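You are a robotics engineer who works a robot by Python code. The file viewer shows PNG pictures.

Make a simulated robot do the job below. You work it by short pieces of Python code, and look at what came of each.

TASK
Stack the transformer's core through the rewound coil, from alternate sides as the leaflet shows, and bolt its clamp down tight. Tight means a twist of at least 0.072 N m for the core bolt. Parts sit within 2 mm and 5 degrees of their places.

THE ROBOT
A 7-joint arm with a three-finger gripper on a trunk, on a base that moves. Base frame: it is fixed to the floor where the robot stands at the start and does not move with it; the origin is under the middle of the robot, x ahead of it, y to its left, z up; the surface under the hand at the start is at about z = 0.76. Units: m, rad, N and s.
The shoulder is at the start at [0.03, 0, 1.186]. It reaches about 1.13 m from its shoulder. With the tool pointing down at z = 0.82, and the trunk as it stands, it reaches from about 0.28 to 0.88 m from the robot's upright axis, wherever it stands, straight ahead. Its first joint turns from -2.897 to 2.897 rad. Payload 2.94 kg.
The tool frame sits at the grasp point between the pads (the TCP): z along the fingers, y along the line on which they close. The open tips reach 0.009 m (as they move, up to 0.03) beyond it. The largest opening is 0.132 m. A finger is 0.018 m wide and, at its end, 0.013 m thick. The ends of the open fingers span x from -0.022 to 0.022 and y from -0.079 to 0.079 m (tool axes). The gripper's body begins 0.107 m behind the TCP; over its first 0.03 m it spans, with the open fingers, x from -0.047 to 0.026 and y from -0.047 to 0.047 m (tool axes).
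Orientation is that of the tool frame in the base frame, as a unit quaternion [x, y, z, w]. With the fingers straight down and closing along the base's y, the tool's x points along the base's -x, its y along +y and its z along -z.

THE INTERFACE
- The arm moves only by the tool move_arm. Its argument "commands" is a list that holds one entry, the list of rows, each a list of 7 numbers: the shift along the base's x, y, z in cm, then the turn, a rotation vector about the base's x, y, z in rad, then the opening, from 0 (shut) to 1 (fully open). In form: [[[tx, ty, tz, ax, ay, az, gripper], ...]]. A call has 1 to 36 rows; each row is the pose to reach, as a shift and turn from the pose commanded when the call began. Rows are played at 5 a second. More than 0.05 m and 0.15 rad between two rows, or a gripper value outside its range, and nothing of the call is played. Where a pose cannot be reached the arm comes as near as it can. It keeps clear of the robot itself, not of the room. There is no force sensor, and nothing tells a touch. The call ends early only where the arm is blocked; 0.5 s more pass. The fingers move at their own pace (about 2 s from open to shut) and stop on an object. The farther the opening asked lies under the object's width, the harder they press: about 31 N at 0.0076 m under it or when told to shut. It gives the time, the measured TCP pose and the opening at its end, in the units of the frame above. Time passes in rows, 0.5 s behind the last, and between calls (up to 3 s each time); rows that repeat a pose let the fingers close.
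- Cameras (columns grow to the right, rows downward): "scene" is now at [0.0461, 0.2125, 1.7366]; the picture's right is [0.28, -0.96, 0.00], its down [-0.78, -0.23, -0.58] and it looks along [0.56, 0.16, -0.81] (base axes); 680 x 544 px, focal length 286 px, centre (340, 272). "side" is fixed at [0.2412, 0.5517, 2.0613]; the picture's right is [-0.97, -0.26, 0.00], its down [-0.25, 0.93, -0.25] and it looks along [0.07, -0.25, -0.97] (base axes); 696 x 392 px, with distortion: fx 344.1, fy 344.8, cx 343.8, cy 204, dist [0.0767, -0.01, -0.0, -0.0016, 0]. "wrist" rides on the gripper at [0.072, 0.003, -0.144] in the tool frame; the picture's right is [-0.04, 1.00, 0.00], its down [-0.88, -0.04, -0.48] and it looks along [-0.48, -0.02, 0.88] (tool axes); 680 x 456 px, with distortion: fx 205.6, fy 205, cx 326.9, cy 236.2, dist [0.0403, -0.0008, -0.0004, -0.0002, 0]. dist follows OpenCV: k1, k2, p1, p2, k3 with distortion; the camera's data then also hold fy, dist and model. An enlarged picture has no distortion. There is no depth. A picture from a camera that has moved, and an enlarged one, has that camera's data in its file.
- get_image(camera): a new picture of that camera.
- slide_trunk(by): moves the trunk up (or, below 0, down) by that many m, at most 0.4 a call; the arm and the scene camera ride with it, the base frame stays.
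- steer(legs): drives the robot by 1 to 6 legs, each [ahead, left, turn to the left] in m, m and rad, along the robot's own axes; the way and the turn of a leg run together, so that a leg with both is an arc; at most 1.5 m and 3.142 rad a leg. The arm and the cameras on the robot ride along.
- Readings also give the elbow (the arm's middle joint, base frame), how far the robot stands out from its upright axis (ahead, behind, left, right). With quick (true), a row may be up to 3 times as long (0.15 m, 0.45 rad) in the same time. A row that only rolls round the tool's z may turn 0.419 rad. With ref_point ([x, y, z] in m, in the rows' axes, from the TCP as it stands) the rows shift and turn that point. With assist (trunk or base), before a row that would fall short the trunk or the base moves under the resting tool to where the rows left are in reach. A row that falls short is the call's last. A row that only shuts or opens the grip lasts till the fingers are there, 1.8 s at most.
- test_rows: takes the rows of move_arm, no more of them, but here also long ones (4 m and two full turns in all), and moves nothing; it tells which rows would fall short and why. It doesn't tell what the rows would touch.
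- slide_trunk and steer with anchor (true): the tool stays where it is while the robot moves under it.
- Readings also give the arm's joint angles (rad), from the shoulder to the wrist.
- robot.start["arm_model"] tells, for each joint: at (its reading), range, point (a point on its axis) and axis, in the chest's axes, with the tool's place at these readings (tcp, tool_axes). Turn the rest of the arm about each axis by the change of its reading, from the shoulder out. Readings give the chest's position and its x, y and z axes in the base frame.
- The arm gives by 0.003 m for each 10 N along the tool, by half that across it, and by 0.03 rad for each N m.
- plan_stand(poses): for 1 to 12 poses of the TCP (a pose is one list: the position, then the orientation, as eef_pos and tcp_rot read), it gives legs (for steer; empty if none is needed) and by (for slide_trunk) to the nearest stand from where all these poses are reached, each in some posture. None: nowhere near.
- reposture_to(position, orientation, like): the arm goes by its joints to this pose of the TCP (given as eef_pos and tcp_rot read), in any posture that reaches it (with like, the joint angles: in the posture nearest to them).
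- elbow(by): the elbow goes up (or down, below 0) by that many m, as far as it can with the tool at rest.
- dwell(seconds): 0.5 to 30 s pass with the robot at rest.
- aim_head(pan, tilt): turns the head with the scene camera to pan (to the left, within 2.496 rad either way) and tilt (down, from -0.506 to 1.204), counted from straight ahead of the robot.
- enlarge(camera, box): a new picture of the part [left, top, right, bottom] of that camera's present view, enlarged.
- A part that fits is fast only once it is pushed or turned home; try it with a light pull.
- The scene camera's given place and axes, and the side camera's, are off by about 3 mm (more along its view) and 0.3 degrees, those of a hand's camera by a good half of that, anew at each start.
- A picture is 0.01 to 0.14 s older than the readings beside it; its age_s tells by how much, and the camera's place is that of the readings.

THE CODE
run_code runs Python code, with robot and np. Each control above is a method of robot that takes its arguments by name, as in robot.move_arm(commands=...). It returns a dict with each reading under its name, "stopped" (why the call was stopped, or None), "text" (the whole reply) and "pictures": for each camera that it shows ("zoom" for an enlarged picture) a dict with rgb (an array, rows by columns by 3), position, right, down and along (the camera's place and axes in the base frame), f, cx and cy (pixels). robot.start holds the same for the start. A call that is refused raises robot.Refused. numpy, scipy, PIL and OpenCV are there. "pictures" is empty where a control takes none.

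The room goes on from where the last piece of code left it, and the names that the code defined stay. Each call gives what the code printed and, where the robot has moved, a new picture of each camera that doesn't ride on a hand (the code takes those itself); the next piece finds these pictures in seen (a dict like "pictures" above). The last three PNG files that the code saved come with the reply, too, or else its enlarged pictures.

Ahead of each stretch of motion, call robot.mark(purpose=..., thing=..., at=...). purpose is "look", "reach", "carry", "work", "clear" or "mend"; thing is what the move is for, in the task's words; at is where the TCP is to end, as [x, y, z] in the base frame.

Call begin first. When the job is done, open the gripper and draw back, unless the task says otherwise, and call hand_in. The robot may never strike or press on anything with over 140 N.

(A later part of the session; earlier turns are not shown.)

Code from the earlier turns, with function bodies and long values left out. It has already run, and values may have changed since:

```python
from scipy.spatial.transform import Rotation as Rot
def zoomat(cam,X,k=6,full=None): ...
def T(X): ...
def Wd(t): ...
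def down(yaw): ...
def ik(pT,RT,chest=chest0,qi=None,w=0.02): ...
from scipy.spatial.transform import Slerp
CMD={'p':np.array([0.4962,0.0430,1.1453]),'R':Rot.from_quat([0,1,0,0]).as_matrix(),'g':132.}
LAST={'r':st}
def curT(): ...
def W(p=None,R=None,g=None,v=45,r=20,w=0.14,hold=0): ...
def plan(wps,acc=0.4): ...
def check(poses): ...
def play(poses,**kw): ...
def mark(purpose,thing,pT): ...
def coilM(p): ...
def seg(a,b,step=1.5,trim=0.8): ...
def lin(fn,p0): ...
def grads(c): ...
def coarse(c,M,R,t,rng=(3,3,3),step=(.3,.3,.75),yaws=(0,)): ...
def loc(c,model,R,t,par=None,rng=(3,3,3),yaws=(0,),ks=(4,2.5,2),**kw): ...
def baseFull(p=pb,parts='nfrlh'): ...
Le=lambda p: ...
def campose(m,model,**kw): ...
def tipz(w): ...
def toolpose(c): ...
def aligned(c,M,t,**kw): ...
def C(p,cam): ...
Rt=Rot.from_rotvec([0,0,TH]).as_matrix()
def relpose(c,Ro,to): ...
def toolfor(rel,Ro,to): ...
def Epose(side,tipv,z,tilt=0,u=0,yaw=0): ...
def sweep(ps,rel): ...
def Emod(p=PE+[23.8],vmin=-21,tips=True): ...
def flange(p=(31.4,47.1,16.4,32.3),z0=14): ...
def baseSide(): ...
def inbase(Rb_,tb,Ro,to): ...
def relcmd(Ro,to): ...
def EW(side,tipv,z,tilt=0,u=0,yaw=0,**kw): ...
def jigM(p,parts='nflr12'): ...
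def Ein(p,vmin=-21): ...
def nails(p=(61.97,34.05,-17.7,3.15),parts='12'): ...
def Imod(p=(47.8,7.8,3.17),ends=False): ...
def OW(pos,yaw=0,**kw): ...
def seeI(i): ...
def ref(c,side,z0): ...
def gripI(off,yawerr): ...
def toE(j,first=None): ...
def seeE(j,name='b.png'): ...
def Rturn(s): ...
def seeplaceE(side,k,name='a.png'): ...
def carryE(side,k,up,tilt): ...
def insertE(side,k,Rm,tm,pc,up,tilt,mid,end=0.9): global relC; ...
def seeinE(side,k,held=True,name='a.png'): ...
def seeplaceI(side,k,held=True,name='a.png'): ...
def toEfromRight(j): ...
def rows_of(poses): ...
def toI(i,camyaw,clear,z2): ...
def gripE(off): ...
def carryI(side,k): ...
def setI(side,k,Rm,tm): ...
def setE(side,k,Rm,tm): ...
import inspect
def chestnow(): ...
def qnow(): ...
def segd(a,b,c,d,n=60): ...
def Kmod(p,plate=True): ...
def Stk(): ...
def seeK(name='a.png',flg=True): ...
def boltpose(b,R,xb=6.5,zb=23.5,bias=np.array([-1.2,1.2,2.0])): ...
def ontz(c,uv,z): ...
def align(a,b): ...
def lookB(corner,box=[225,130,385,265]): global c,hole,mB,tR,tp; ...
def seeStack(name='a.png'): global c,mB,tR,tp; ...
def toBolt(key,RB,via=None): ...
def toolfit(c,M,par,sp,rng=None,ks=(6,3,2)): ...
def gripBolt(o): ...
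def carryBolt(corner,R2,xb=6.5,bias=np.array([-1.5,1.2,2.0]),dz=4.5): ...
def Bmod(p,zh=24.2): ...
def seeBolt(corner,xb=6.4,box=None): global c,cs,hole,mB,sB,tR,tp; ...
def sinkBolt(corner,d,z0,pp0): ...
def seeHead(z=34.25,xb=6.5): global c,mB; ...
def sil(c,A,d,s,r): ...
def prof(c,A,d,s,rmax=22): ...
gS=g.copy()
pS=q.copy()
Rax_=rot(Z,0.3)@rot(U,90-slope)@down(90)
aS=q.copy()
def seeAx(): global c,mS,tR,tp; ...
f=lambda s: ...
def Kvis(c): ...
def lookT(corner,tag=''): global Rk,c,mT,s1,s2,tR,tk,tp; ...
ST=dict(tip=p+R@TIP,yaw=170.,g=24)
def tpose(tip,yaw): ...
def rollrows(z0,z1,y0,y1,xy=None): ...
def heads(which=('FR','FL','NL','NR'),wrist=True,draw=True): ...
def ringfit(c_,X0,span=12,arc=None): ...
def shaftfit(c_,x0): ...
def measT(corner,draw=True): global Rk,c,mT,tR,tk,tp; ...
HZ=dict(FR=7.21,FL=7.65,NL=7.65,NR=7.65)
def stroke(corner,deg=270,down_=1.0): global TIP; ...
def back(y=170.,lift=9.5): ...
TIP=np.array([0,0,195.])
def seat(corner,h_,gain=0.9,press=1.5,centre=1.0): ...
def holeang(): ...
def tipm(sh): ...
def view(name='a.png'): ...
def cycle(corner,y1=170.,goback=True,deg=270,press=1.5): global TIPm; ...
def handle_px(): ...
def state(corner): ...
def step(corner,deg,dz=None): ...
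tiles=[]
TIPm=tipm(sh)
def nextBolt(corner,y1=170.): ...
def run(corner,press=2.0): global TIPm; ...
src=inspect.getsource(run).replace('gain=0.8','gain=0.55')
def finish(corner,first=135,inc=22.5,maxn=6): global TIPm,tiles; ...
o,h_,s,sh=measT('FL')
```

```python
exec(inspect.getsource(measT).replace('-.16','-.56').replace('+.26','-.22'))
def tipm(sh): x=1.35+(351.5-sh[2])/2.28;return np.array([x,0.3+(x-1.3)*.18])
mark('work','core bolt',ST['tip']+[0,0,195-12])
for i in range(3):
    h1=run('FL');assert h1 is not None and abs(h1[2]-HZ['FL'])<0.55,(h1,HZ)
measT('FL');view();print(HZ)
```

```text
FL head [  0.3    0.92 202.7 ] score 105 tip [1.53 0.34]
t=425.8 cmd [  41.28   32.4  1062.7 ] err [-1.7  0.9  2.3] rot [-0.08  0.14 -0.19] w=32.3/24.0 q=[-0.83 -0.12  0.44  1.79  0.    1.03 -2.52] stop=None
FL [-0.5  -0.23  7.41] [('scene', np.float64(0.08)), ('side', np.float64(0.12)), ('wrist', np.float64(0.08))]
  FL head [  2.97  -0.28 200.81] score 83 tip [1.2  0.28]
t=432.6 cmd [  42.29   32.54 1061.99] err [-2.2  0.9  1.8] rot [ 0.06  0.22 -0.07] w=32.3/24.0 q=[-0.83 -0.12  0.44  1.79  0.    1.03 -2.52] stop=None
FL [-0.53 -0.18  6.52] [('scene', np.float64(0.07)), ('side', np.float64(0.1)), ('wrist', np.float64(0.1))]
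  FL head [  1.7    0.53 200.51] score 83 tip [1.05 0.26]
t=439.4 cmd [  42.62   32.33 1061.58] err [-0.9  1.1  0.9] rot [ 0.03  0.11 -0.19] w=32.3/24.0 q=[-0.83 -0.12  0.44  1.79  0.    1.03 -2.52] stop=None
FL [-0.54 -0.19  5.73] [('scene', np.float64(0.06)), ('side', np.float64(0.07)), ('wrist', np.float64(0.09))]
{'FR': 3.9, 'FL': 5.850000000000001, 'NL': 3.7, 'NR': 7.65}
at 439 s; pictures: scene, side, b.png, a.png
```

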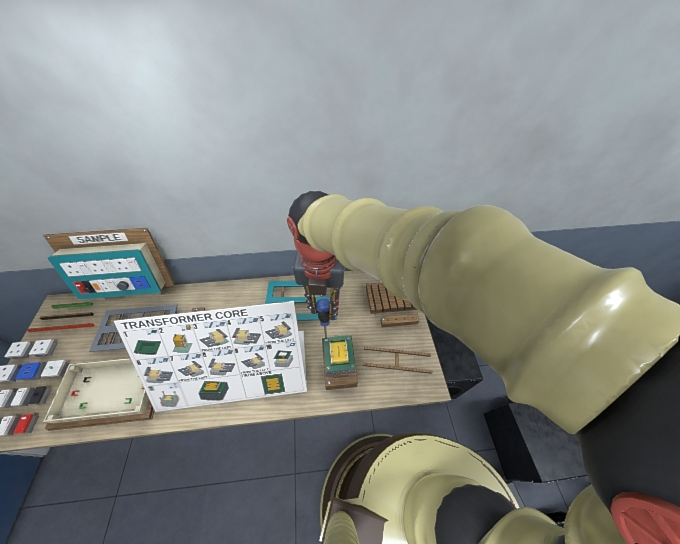

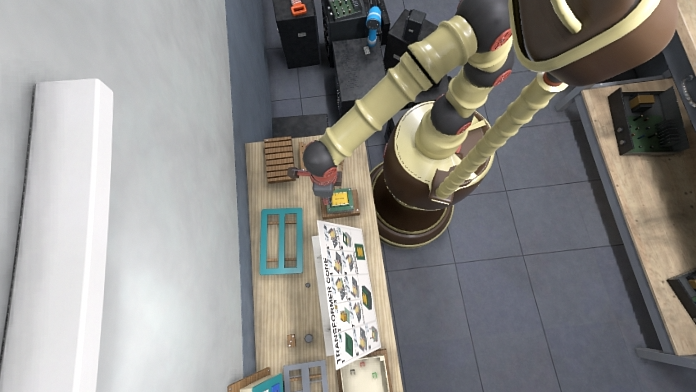

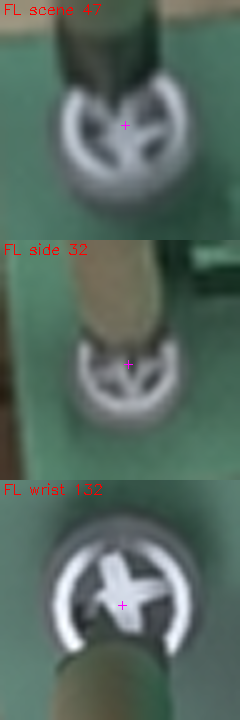

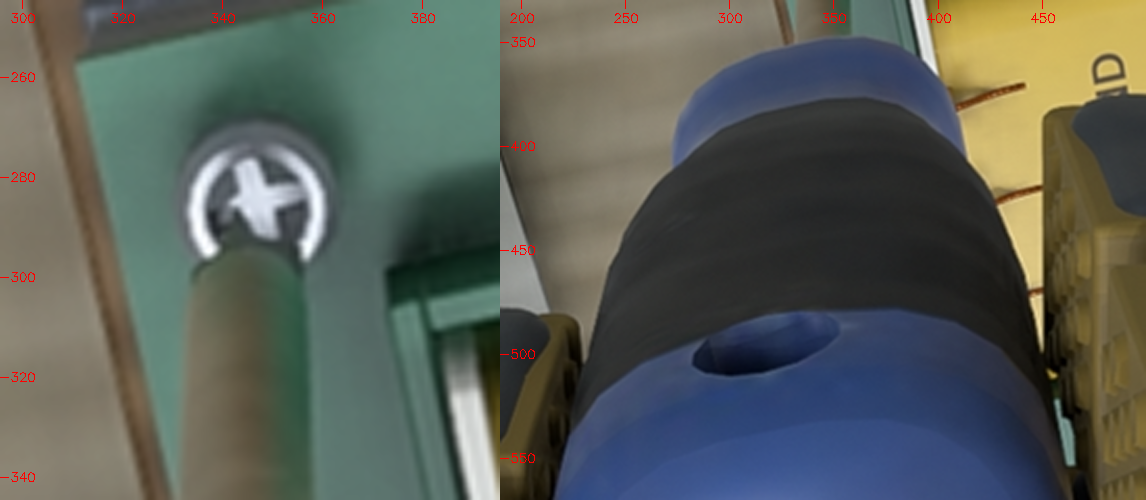

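```python
for i in range(3):
    h1=run('FL');assert h1 is None or abs(h1[2]-HZ['FL'])<0.6,(h1,HZ)
finish('FL',first=140,inc=20)
```

```text
FL head [  0.82   0.74 200.15] score 75 tip [1.18 0.28]
t=446.1 cmd [  42.38   32.11 1061.53] err [-0.4  1.6  0.2] rot [-0.11  0.03 -0.19] w=32.3/24.0 q=[-0.83 -0.12  0.44  1.78  0.    1.03 -2.52] stop=None
FL [-0.53 -0.17  5.34] [('scene', np.float64(0.08)), ('side', np.float64(0.11)), ('wrist', np.float64(0.1))]
  FL head [  0.43  -0.1  201.08] score 86 tip [1.36 0.31]
t=453.0 cmd [  41.92   32.43 1060.55] err [-0.1  1.6  0.8] rot [ 0.03  0.11 -0.07] w=32.3/24.0 q=[-0.83 -0.12  0.44  1.78  0.    1.03 -2.52] stop=None
FL [-0.53 -0.19  4.65] [('scene', np.float64(0.11)), ('side', np.float64(0.12)), ('wrist', np.float64(0.18))]
  FL head [  0.84   0.5  201.12] score 82 tip [1.4  0.32]
t=459.8 cmd [  41.6    32.38 1059.53] err [-1.8 -0.   0.9] rot [-0.14 -0.08 -0.06] w=32.3/24.0 q=[-0.83 -0.13  0.45  1.79 -0.    1.02 -2.52] stop=None
FL [-0.51 -0.21  4.08] [('scene', np.float64(0.1)), ('side', np.float64(0.11)), ('wrist', np.float64(0.16))]
[  1.05  -0.08 200.23] [1.5  0.34]
t=462.4 cmd [  41.38   32.67 1048.  ] err [-0.1  2.   5.2] rot [-0.33 -0.25  0.09] w=32.3/24.0 q=[-0.84 -0.12  0.46  1.79 -0.01  1.   -0.07] stop=None
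   yaw 30 head [  1.11   0.2  193.16] tip [2.15 0.45] hand-vs-clamp yaw err 0.30 hole (np.float64(358.0), np.float64(500.0), 1761)
t=463.3 cmd [  41.38   32.67 1047.95] err [-1.4  0.3  4.6] rot [-0.26 -0.32  0.29] w=32.3/24.0 q=[-0.84 -0.12  0.46  1.79 -0.01  1.    0.28] stop=None
   yaw 10 head [  0.85   0.18 193.1 ] tip [2.04 0.43] hand-vs-clamp yaw err 0.48 hole (np.float64(353.9), np.float64(498.8), 1289)
t=464.0 cmd [  41.38   32.67 1047.91] err [-1.6  0.6  4.7] rot [-0.57 -0.31  0.4 ] w=32.3/24.0 q=[-0.84 -0.12  0.46  1.79 -0.01  1.    0.62] stop=None
   yaw -10 head [  0.95   0.22 192.68] tip [2.19 0.46] hand-vs-clamp yaw err 0.71 hole (np.float64(325.2), np.float64(495.8), 873)
t=464.7 cmd [  41.38   32.67 1047.87] err [-1.4  0.7  4.7] rot [-0.26 -0.    1.  ] w=32.3/24.0 q=[-0.84 -0.12  0.46  1.79 -0.    1.01  0.96] stop=None
   yaw -30 head [  0.16  -0.02 192.39] tip [1.59 0.35] hand-vs-clamp yaw err 1.20 hole (np.float64(328.3), np.float64(496.3), 1130)
TIGHT lag 1.0 vision 1.2
at 465 s; pictures: scene, side, a.png, b.png
```

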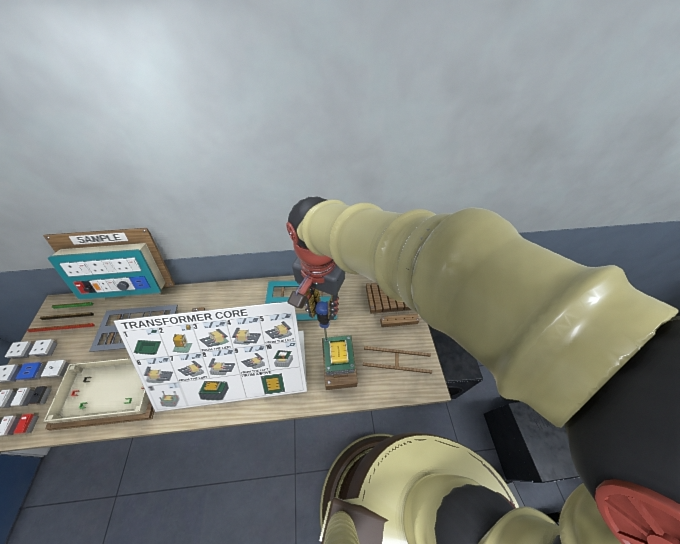

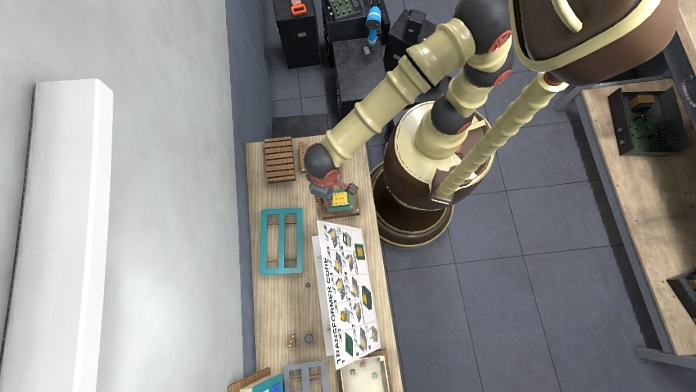

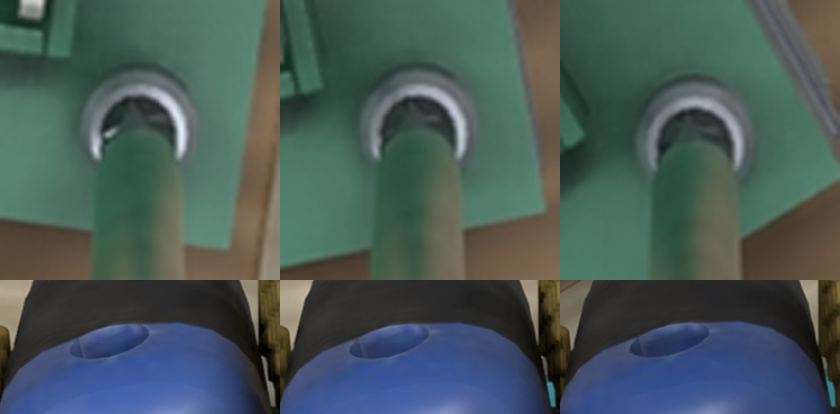

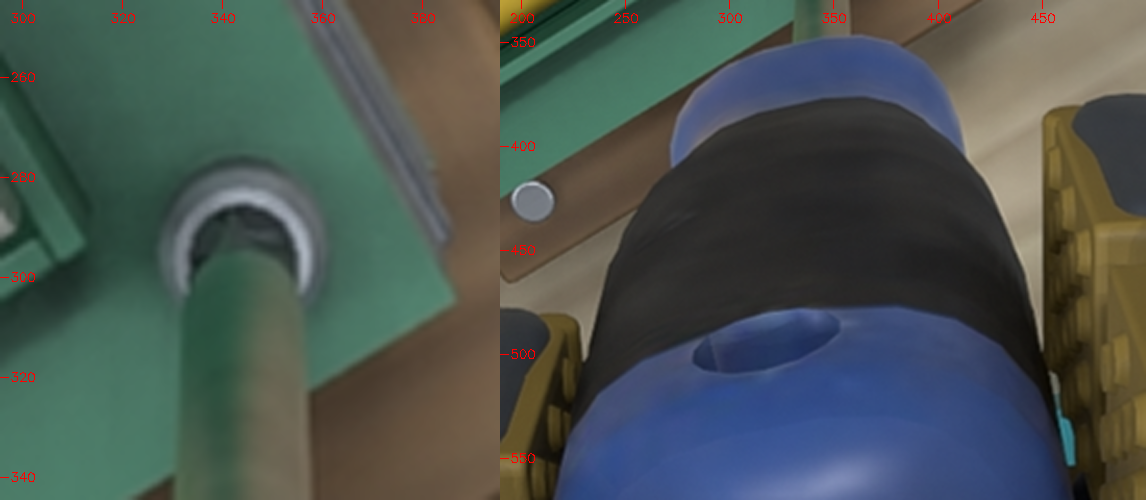

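```python
TIPB=np.array([1.8,0.6]);SEAT=192.5
nextBolt('NR');hh=heads();o,h_,s,sh=measT('NR');print(o,h_,s,tipm(sh))
mark('work','core bolt',ST['tip']+[0,0,195-12])
for i in range(3):
    h1=run('NR');assert h1 is None or abs(h1[2]-HZ['NR'])<0.6,(h1,HZ)
measT('NR');view();print(HZ)
```

```text
t=468.6 cmd [ -38.2  -31.4 1065.3] err [-1.   0.4  1.2] rot [ 0.21  0.3  -0.41] w=32.4/24.0 q=[-0.76 -0.35  0.46  2.02  0.01  1.02 -2.59] stop=None
FR seen by ['side']
FL [-0.5  -0.18  3.89] [('scene', np.float64(0.02)), ('side', np.float64(0.02))]
NL [-0.49 -0.08  3.74] [('scene', np.float64(0.03)), ('side', np.float64(0.03)), ('wrist', np.float64(0.03))]
NR [-0.63 -0.22  7.44] [('scene', np.float64(0.02)), ('side', np.float64(0.03)), ('wrist', np.float64(0.03))]
[  1.0873   1.2988 203.1966] [  1.0447   1.2734 203.1966] 83.97395 [0.7344 0.1982]
  NR head [  1.04   1.27 203.19] score 81 tip [0.71 0.19]
t=475.6 cmd [ -38.12  -32.02 1062.51] err [-0.4  2.1  1.5] rot [-0.16  0.28 -0.07] w=32.4/24.0 q=[-0.77 -0.34  0.45  2.02  0.    1.02 -2.58] stop=None
NR [-0.56 -0.12  7.11] [('scene', np.float64(0.06)), ('side', np.float64(0.07)), ('wrist', np.float64(0.06))]
  NR head [  0.86  -1.03 201.  ] score 78 tip [1.04 0.25]
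t=482.5 cmd [ -38.1  -31.3 1061.9] err [-1.   0.7  2.3] rot [ 0.06  0.22 -0.19] w=32.4/24.0 q=[-0.77 -0.34  0.44  2.03  0.    1.01 -2.58] stop=None
NR [-0.57 -0.21  6.14] [('scene', np.float64(0.07)), ('side', np.float64(0.03)), ('wrist', np.float64(0.08))]
  NR head [  0.73   0.48 201.56] score 80 tip [1.19 0.28]
t=489.4 cmd [ -38.37  -31.37 1060.75] err [-1.8  0.2  3.1] rot [ 0.03  0.11 -0.06] w=32.4/24.0 q=[-0.77 -0.34  0.44  2.03  0.    1.   -2.58] stop=None
NR [-0.58 -0.22  5.46] [('scene', np.float64(0.03)), ('side', np.float64(0.03)), ('wrist', np.float64(0.04))]
{'FR': 3.9, 'FL': 3.7, 'NL': 3.7, 'NR': 5.850000000000001}
at 489 s; pictures: scene, side, b.png, a.png
```

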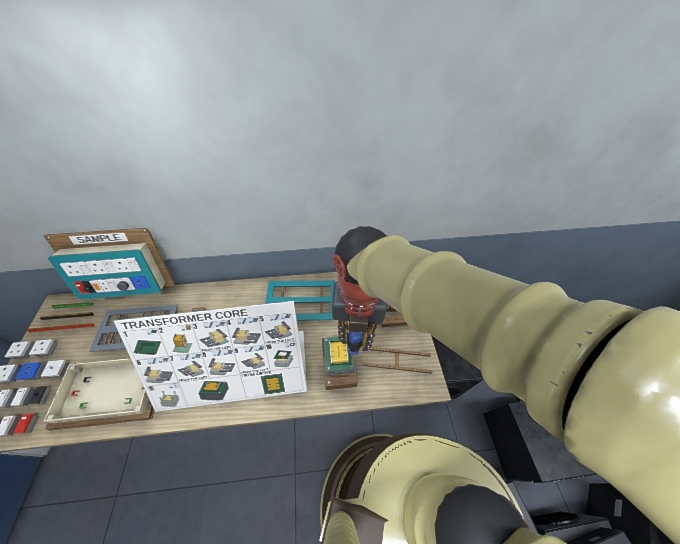

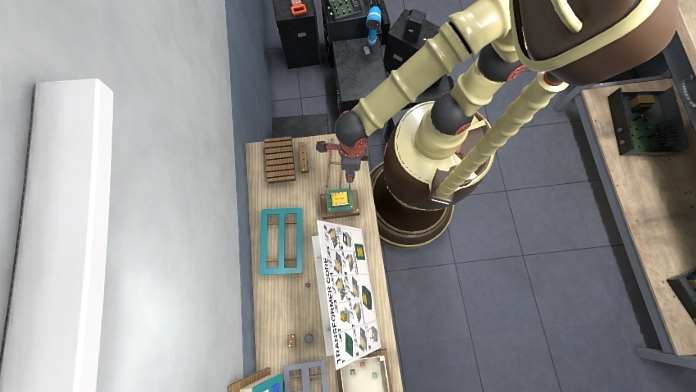

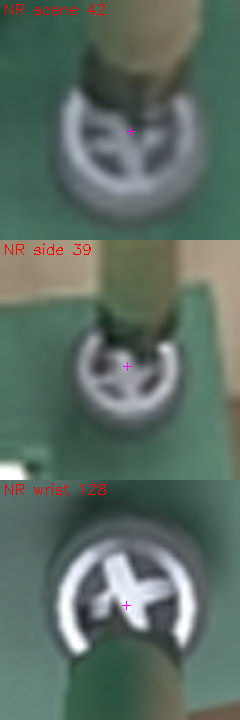

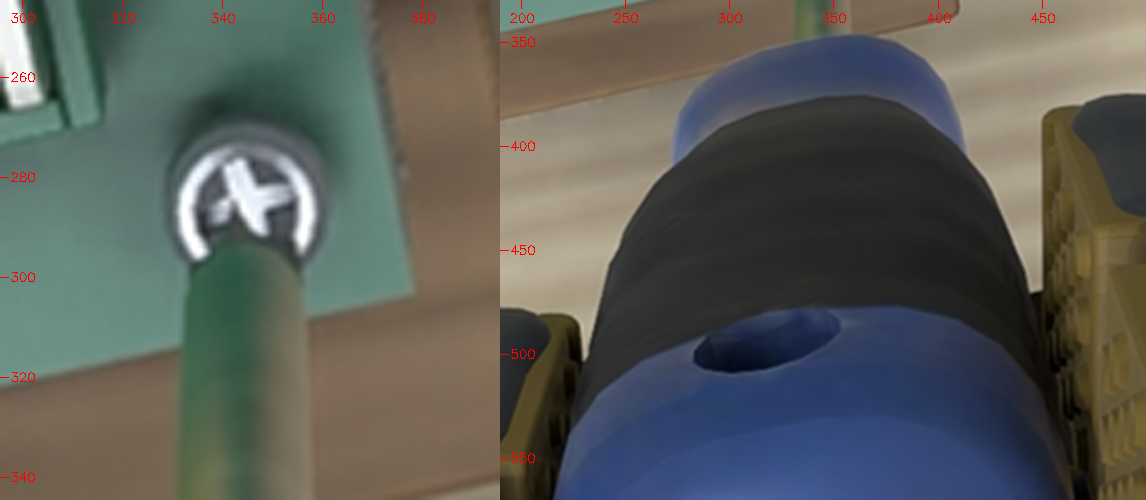

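```python
for i in range(3):
    h1=run('NR');assert h1 is None or abs(h1[2]-HZ['NR'])<0.7,(h1,HZ)
finish('NR',first=135,inc=22.5)
```

```text
NR head [  0.81   0.17 200.26] score 78 tip [1.3 0.3]
t=496.3 cmd [ -38.62  -31.25 1060.88] err [-1.   1.3  1.7] rot [ 0.17  0.19 -0.3 ] w=32.4/24.0 q=[-0.77 -0.34  0.44  2.03  0.01  1.01 -2.59] stop=None
NR [-0.59 -0.14  5.1 ] [('scene', np.float64(0.07)), ('side', np.float64(0.06)), ('wrist', np.float64(0.05))]
  NR head [  1.45   1.74 201.28] score 73 tip [1.21 0.28]
t=503.3 cmd [ -38.63  -32.06 1060.  ] err [-1.1  2.1  0.8] rot [ 0.1   0.33 -0.19] w=32.4/24.0 q=[-0.76 -0.34  0.44  2.03  0.    1.02 -2.59] stop=None
NR [-0.5  -0.13  4.58] [('scene', np.float64(0.04)), ('side', np.float64(0.06)), ('wrist', np.float64(0.05))]
  NR head [  1.28  -0.34 200.57] score 79 tip [1.55 0.34]
t=510.1 cmd [ -38.7   -31.66 1059.83] err [-1.5  1.7  0.7] rot [ 0.03  0.11 -0.19] w=32.4/24.0 q=[-0.77 -0.34  0.44  2.03  0.    1.01 -2.58] stop=None
NR [-0.55 -0.1   3.96] [('scene', np.float64(0.04)), ('side', np.float64(0.08)), ('wrist', np.float64(0.04))]
[  0.74  -0.74 200.79] [1.53 0.34]
t=512.7 cmd [ -39.06  -30.94 1048.05] err [-0.6  1.1  5.2] rot [-0.43 -0.28  0.11] w=32.4/24.0 q=[-0.78 -0.34  0.45  2.04 -0.01  0.98 -0.21] stop=None
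   yaw 35 head [  2.46   0.23 183.77] tip [2.38 0.49] hand-vs-clamp yaw err 0.41 hole (np.float64(348.6), np.float64(497.6), 1425)
t=513.5 cmd [ -39.06  -30.94 1048.  ] err [-0.8  0.8  5.2] rot [-0.5  -0.42  0.29] w=32.4/24.0 q=[-0.78 -0.34  0.45  2.04 -0.01  0.98  0.18] stop=None
   yaw 12 head [  0.89   0.16 192.46] tip [2.45 0.51] hand-vs-clamp yaw err 0.74 hole (np.float64(360.5), np.float64(499.3), 1519)
t=514.3 cmd [ -39.06  -30.94 1047.95] err [-0.3  1.4  5.3] rot [-0.65 -0.17  0.4 ] w=32.4/24.0 q=[-0.78 -0.33  0.45  2.04 -0.01  0.99  0.57] stop=None
   yaw -10 head [  0.47   0.09 193.14] tip [2.31 0.48] hand-vs-clamp yaw err 0.88 hole (np.float64(322.9), np.float64(496.2), 823)
t=515.0 cmd [ -39.06  -30.94 1047.9 ] err [-0.7  0.6  4.5] rot [-0.15 -0.05  0.75] w=32.4/24.0 q=[-0.77 -0.34  0.45  2.04 -0.    0.99  0.95] stop=None
   yaw -32 head [ -0.69  -1.73 192.94] tip [2.13 0.45] hand-vs-clamp yaw err 1.54 hole (np.float64(328.0), np.float64(495.3), 792)
TIGHT lag 0.75 vision 1.54
at 515 s; pictures: scene, side, a.png, b.png
```

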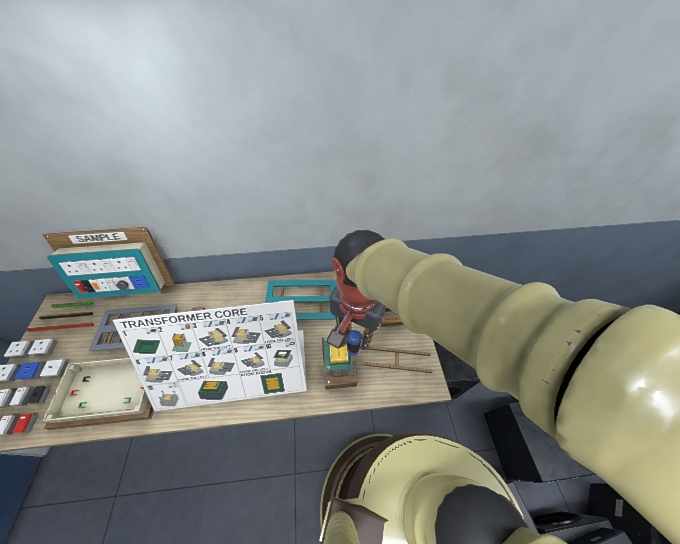

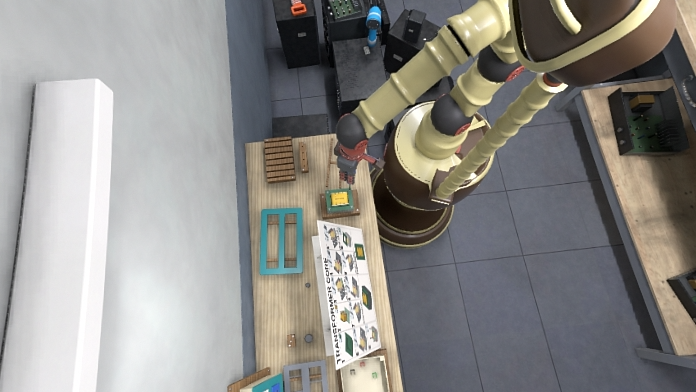

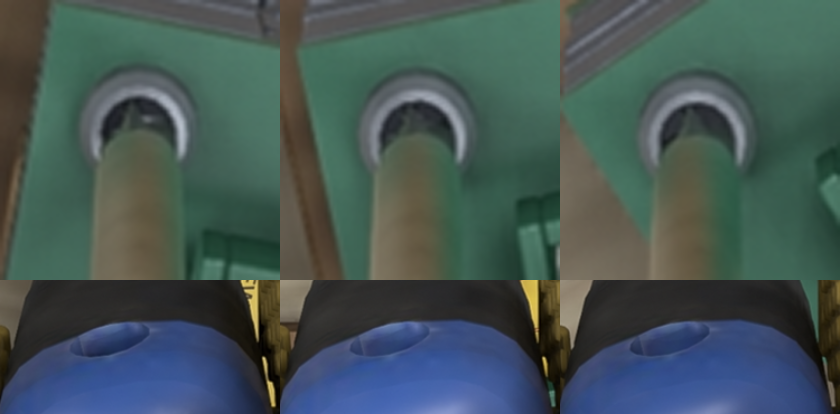

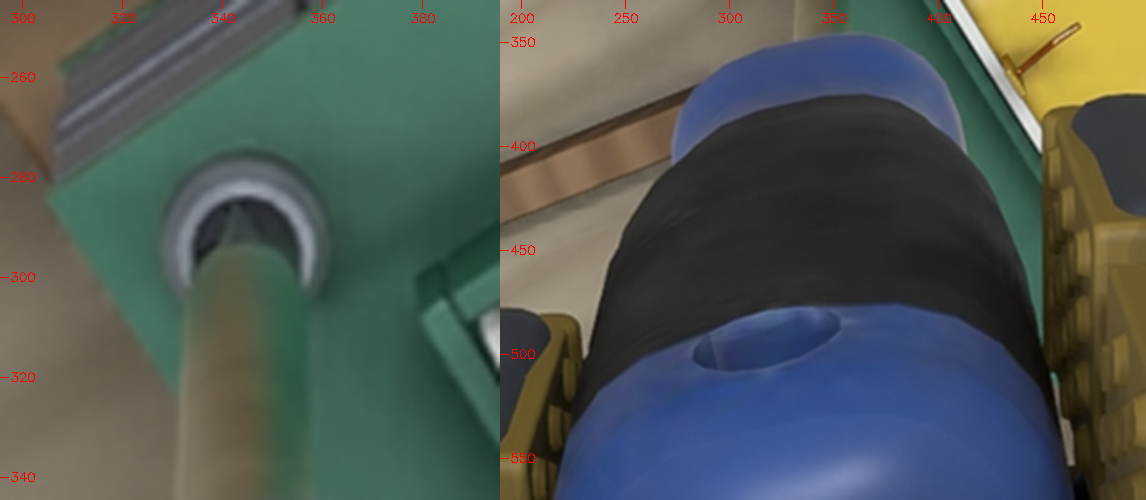

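```python
t=ST['tip'].copy();y0=ST['yaw']+3;aE=aS+Rax_@np.array([0,0,-1.3]);mark('carry','screwdriver',aE)
ps=[tpose(t+[0,0,1.5],y0),tpose(t+[0,0,11],y0),tpose(t+[0,0,24],y0+8),tpose(np.array([t[0],t[1]-2,888.]),y0+16)]
ps+=rollrows(888,888,y0+16,135,xy=t[:2]+[0,-2])
keep=dict(CMD);CMD['p']=Wd(ps[-1][0]);CMD['R']=Rt@ps[-1][1]
R0_=ps[-1][1];f=lambda s:Rot.from_rotvec(Rot.from_matrix(Rax_@R0_.T).as_rotvec()*s).as_matrix()@R0_
ta=ps[-1][0]+R0_@TIP;tb_=aE+Rax_@TIP
tw=[(ta+(tb_-ta)*[.12,.2,0]+[0,0,12],.1),(ta+(tb_-ta)*[.45,.5,0]+[0,0,8],.38),(ta+(tb_-ta)*[.78,.82,0]+[0,0,-18],.7),(tb_+[0,-5,42],.97)]
ps2=plan([W(t_-f(s)@TIP,f(s),r=45,v=42) for t_,s in tw]+[W(aE+[0,-2,7],Rax_,v=16)]);CMD.update(keep)
allp=ps+ps2;print(len(allp),check(allp)['text']);qi=qnow()
for i,(p_,R_,_) in enumerate(allp):
    qi,e1,_=ik(p_,R_,chestnow(),qi)
    if i>10 and i%2==0 or i==len(allp)-1: print(p_.round(0),(p_+R_@TIP).round(0),qi.round(2),round(e1,1))
```

```text
30 every row is in reach
[ -34.  -39. 1084.] [-35. -36. 889.] [-0.72 -0.33  0.41  2.    0.02  1.06 -2.02] 0.0
[   8.  -88. 1089.] [ -5. -56. 897.] [-0.47 -0.24  0.41  1.91  0.19  1.12 -2.29] 0.0
[  61. -145. 1073.] [ 37. -73. 894.] [-0.22 -0.05  0.42  1.76  0.38  1.23 -2.52] 0.0
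[ 111. -201. 1048.] [ 81. -90. 891.] [-0.05  0.19  0.42  1.58  0.52  1.38 -2.64] 0.0
[ 153. -252. 1002.] [ 122. -105.  877.] [ 0.08  0.46  0.41  1.39  0.65  1.54 -2.69] 0.0
[ 188. -297.  951.] [ 163. -123.  865.] [ 0.16  0.74  0.37  1.19  0.77  1.7  -2.66] 0.0
[ 210. -327.  888.] [ 197. -137.  845.] [ 0.22  1.03  0.33  1.01  0.91  1.85 -2.59] 0.0
[ 218. -340.  850.] [ 213. -146.  829.] [ 0.24  1.19  0.3   0.91  0.99  1.91 -2.54] 0.0
[ 218. -341.  819.] [ 216. -146.  806.] [ 0.25  1.27  0.29  0.86  1.02  1.93 -2.54] 0.0
[ 217. -340.  811.] [ 216. -146.  800.] [ 0.25  1.29  0.29  0.85  1.02  1.93 -2.54] 0.0
at 515 s; pictures: scene, side
```

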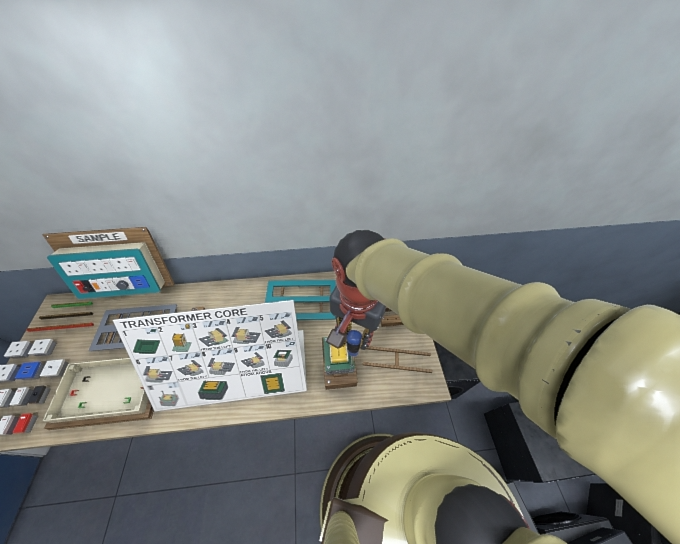

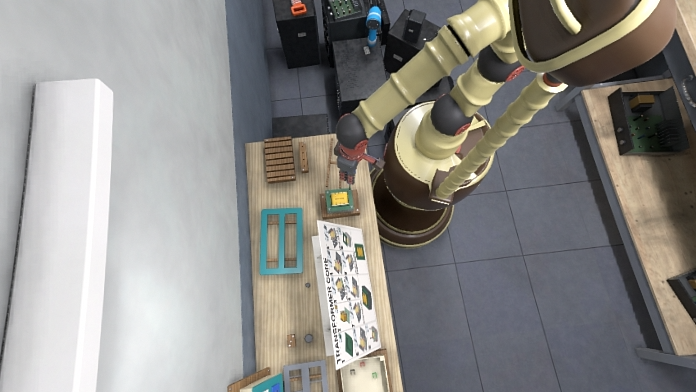

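```python
print(len(allp)); print(curT()); print(CMD)
for p,R,g in allp: print(np.round(p,1), np.round(R[:,2],2), np.round(R[:,0],2), g)
print(aE, aS, pS, gS)
print(check(allp)['text'][:300])
import inspect
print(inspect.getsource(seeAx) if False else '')
```

```text
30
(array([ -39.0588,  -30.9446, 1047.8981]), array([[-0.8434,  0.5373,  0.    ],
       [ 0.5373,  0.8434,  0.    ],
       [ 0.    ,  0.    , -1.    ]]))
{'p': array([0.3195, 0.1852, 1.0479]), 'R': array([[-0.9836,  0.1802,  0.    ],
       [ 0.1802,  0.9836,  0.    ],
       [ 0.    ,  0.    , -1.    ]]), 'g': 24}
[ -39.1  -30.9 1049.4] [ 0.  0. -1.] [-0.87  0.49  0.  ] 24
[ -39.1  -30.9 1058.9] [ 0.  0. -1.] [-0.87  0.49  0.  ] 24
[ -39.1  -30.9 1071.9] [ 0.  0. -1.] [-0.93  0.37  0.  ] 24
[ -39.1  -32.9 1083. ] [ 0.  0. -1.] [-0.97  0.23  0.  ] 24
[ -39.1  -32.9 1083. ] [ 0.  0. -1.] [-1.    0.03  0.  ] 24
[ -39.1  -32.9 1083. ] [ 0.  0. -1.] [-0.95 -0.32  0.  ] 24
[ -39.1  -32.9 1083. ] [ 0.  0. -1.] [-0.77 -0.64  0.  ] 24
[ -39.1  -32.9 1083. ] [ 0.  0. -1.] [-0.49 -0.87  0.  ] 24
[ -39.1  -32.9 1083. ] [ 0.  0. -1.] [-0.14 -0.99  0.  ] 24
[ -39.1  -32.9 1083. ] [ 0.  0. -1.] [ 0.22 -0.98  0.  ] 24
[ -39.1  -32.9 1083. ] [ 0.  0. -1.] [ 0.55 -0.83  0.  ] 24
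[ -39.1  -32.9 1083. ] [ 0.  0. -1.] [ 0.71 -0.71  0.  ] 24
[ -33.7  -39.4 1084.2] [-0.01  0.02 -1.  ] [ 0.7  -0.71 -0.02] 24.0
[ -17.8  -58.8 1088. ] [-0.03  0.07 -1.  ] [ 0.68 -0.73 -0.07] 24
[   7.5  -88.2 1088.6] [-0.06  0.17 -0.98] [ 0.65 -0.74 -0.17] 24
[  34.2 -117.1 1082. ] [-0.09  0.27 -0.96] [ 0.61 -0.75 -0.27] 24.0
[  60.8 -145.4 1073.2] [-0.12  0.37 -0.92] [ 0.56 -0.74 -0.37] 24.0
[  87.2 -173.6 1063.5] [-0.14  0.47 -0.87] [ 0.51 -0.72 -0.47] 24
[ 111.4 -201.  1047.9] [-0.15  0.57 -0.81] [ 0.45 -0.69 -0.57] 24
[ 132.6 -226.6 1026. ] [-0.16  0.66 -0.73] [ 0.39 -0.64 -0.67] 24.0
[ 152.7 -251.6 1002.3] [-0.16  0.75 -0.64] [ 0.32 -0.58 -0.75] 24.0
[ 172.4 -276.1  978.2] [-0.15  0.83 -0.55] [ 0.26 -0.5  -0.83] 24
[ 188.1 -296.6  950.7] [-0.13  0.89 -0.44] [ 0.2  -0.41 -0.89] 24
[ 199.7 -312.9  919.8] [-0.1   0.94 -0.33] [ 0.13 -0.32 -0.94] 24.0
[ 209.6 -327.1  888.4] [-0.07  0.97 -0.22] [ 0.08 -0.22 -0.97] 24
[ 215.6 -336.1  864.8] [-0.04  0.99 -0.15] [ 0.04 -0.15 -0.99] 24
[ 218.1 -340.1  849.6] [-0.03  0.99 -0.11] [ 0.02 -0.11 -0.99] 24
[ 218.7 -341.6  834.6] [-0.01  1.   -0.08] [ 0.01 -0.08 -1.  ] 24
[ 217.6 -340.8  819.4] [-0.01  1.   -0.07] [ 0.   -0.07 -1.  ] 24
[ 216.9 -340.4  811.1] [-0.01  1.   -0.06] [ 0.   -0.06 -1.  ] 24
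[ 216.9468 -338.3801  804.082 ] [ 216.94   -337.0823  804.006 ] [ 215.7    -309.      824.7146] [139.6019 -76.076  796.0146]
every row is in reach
at 515 s; pictures: scene, side
```

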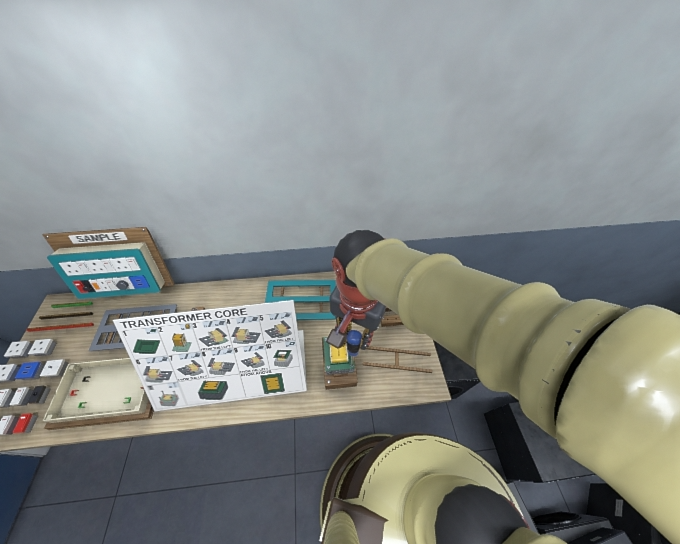

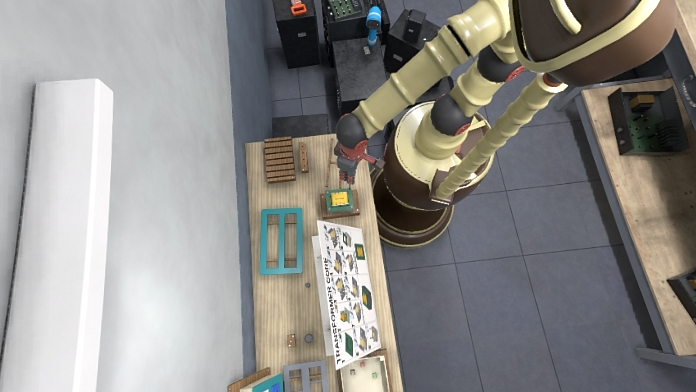

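```python
mark('carry','screwdriver',aE)
r=play(allp)
print(r['stopped'] if isinstance(r,dict) else r)
print(curT())
try:
    print(seeAx())
except Exception as e:
    print('err',e)
```

```text
t=521.9 cmd [ 216.95 -340.38  811.08] err [-1.4  1.3  0.8] rot [0.27 0.09 0.02] w=32.4/24.0 q=[ 0.25  1.23  0.33  0.87  1.02  1.92 -2.56] stop=None
None
(array([ 216.9468, -340.3801,  811.082 ]), array([[ 0.0003, -1.    , -0.0052],
       [-0.0584, -0.0052,  0.9983],
       [-0.9983,  0.    , -0.0584]]))
 fit t [ 215.17 -305.17  788.17] rot [ 0.08 -0.03 -0.04] par [] inl 98/137 med 0.22
rack top edge centre in tool [23.3709 -0.9379 35.8342]
[ 215.1745 -305.1659  788.168 ]
at 522 s; pictures: scene, side, a.png
```

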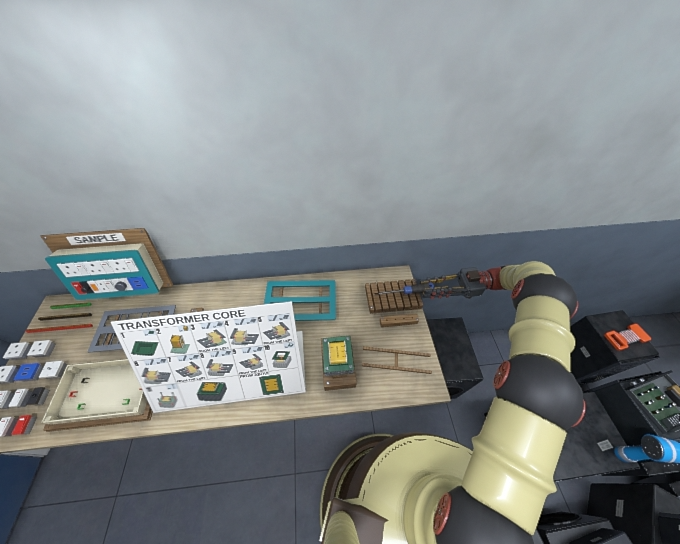

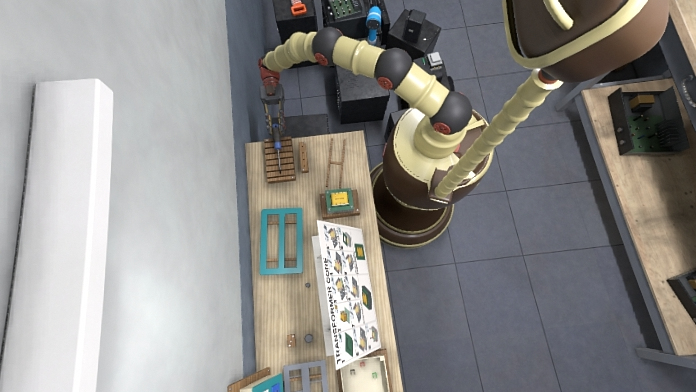

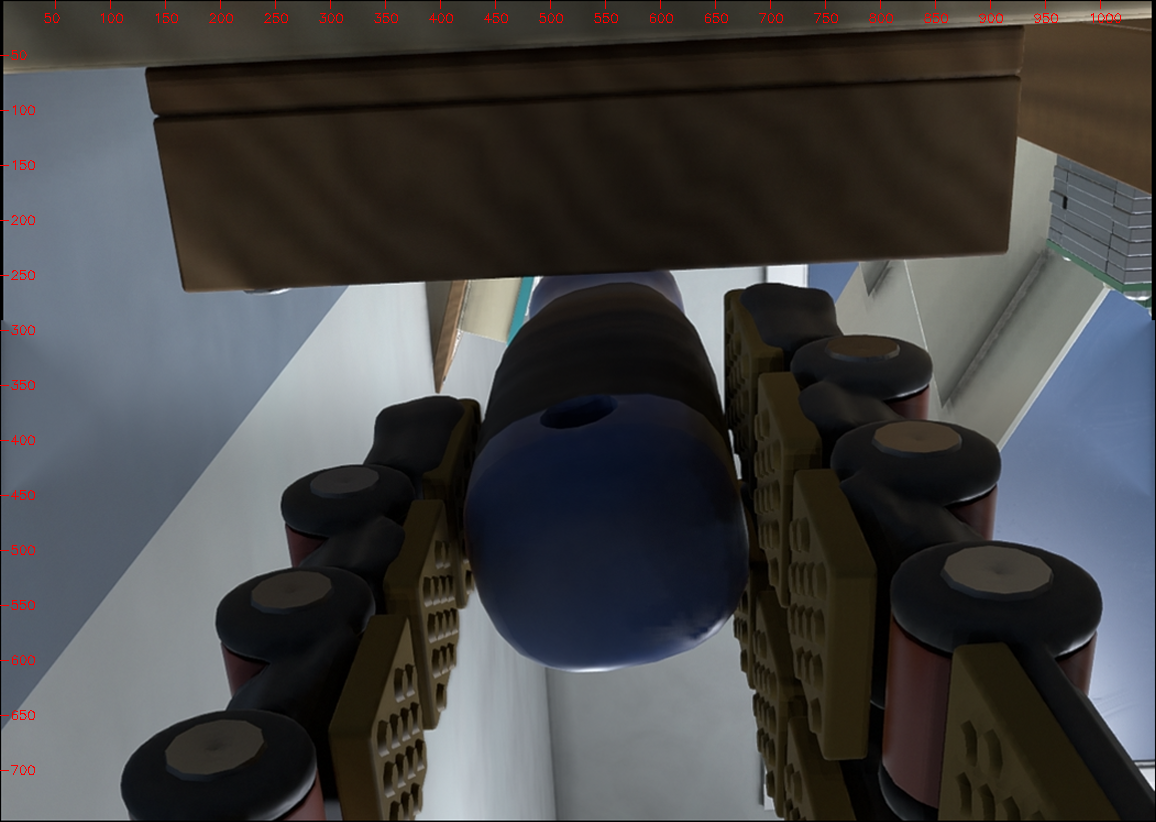

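```python
print([ (w,tipz(w)) for w in (33,40,46,48)])
pD=np.array([217.3,-338.2,804.3])
mark('carry','screwdriver',pD)
ps=plan([W(pD,Rax_,24,v=15)])
print(len(ps), check(ps)['text'][:100])
play(ps)
seeAx()
```

```text
[(33, np.float64(30.14874896173013)), (40, np.float64(30.191802727907625)), (46, np.float64(30.068711174132805)), (48, np.float64(29.994736614282655))]
2 every row is in reach
t=522.6 cmd [ 217.3 -338.2  804.3] err [-0.5  2.3  2.4] rot [0.27 0.09 0.02] w=32.4/24.0 q=[ 0.25  1.24  0.33  0.86  1.02  1.92 -2.56] stop=None
 fit t [ 216.1  -304.9   787.92] rot [ 0.07 -0.04 -0.06] par [] inl 125/137 med 0.12
rack top edge centre in tool [16.8241  0.6743 33.2208]
at 523 s; pictures: scene, side, a.png
```

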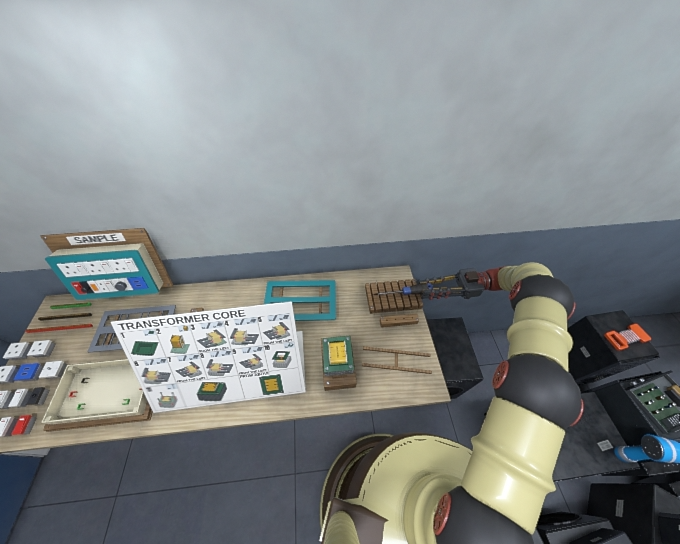

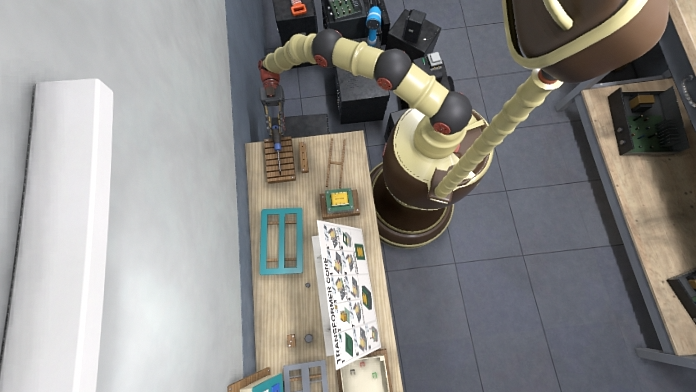

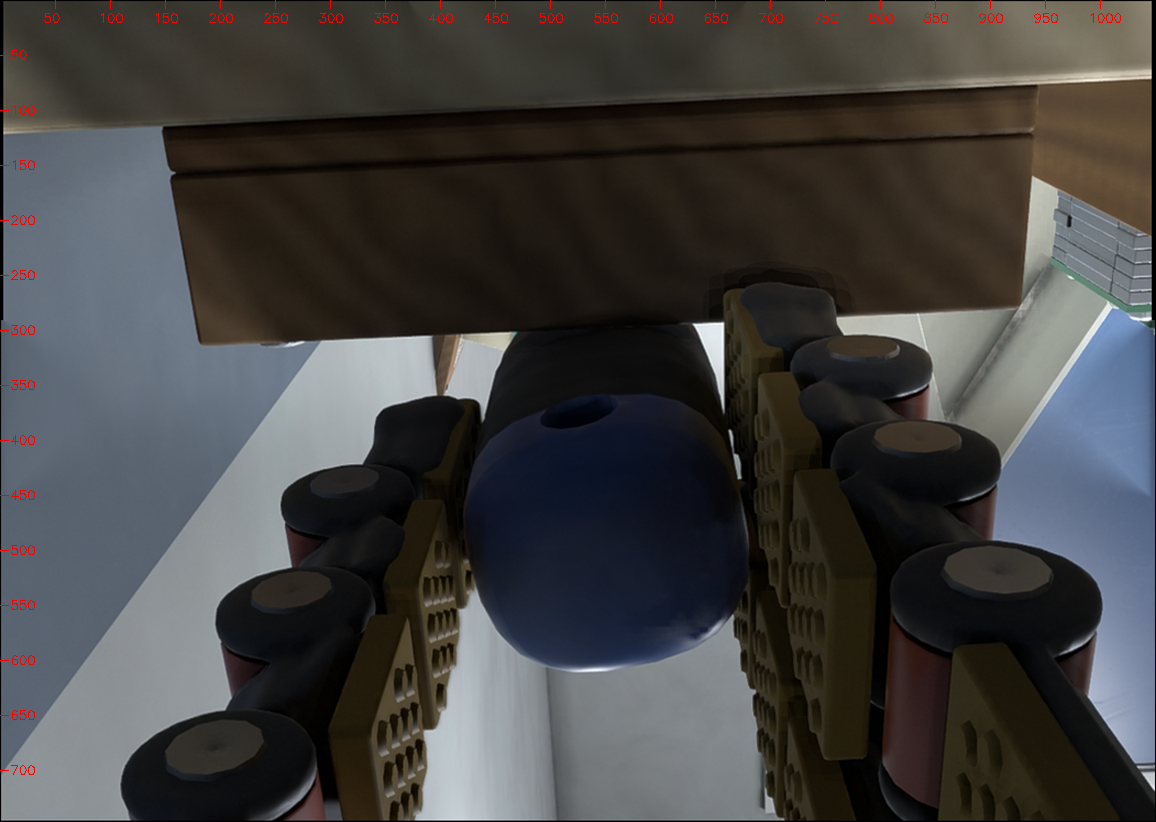

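```python
mark('clear','screwdriver',pD)
play([(pD,Rax_,46)])
seeAx()
zoomat('side',Wd([215,-260,800]))
```

```text
t=523.6 cmd [ 217.3 -338.2  804.3] err [-0.9  0.9  2.6] rot [0.27 0.09 0.02] w=46.5/46.0 q=[ 0.25  1.24  0.33  0.87  1.02  1.92 -2.56] stop=None
 fit t [ 215.75 -305.73  788.3 ] rot [ 0.1  -0.   -0.04] par [] inl 131/137 med 0.17
rack top edge centre in tool [17.276  -0.164  33.8116]
at 524 s; pictures: scene, side, a.png
```

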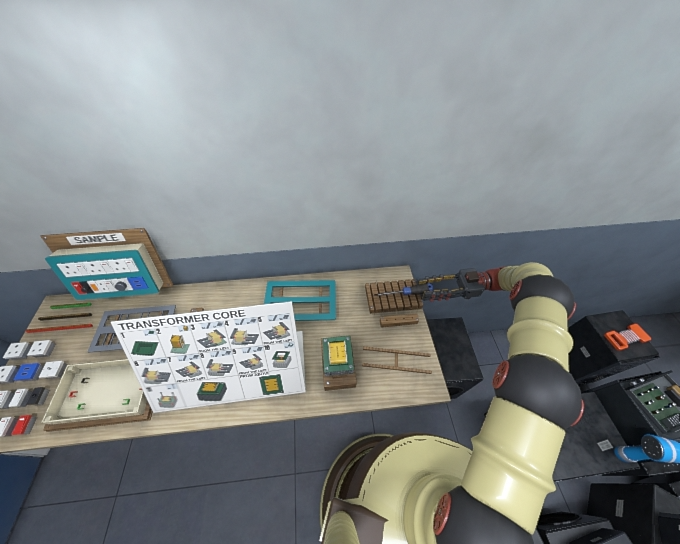

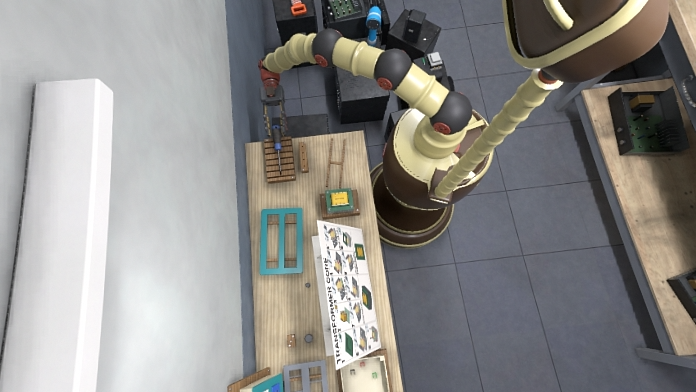

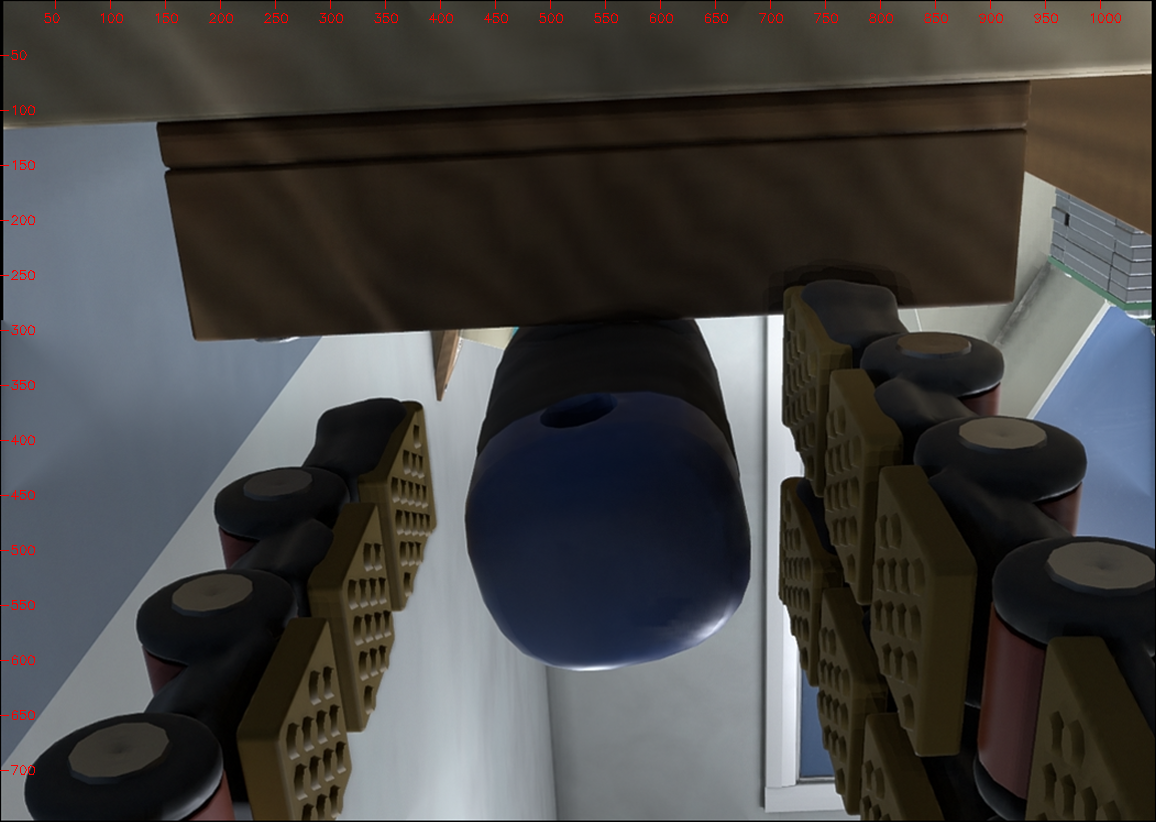

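```python
from scipy.spatial.transform import Rotation as Rr
R0_=Rax_; R1_=down(90)
print(np.round(R1_,3))
sl=Slerp([0,1],Rr.from_matrix(np.stack([R0_,R1_])))
pS2=np.array([216.2,-309,824.7])
t0=pD+R0_[:,2]*30; t1=pS2+R1_[:,2]*30
print(t0,t1)
ss=np.array([0.04,0.12,0.21,0.30,0.39,0.48,0.57,0.66,0.75,0.84,0.92,0.975,1.0])
ps=[]
for s in ss:
    R=sl([s]).as_matrix()[0]
    t=t0+(t1-t0)*np.array([s,s,s**2])+np.array([0,-2.0,0.5])*np.sin(np.pi*s)
    ps.append((t-R[:,2]*30,R,47))
for p,R,g in ps:
    c=np.array([p[0],-304,787])-p
    print(np.round(p,1), 'rack corner in tool',np.round(R.T@c,1))
print(check(ps)['text'][:300])
```

```text
[[-0. -1.  0.]
 [-1.  0.  0.]
 [ 0.  0. -1.]]
[ 217.1432 -308.2517  802.5469] [ 216.2 -309.   794.7]
[ 217.3 -338.3  806.2] rack corner in tool [14.9 -0.2 36.4]
[ 217.2 -338.2  809.7] rack corner in tool [14.  -0.2 38.6]
[ 217.1 -337.5  813.5] rack corner in tool [12.4 -0.2 40.9]
[ 217.  -336.2  816.9] rack corner in tool [10.3 -0.1 42.8]
[ 216.9 -334.3  819.9] rack corner in tool [ 7.9 -0.1 44.1]
[ 216.8 -331.8  822.4] rack corner in tool [ 5.4 -0.1 44.7]
[ 216.7 -328.8  824.4] rack corner in tool [ 2.9 -0.1 44.7]
[ 216.6 -325.3  825.7] rack corner in tool [ 0.5 -0.1 44.1]
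[ 216.5 -321.3  826.4] rack corner in tool [-1.5 -0.1 43. ]
[ 216.4 -317.   826.4] rack corner in tool [-3.2 -0.  41.4]
[ 216.3 -313.1  825.8] rack corner in tool [-4.3 -0.  39.6]
[ 216.2 -310.3  825.1] rack corner in tool [-4.8 -0.  38.3]
[ 216.2 -309.   824.7] rack corner in tool [-5.  -0.  37.7]
every row is in reach
at 524 s; pictures: scene, side
```

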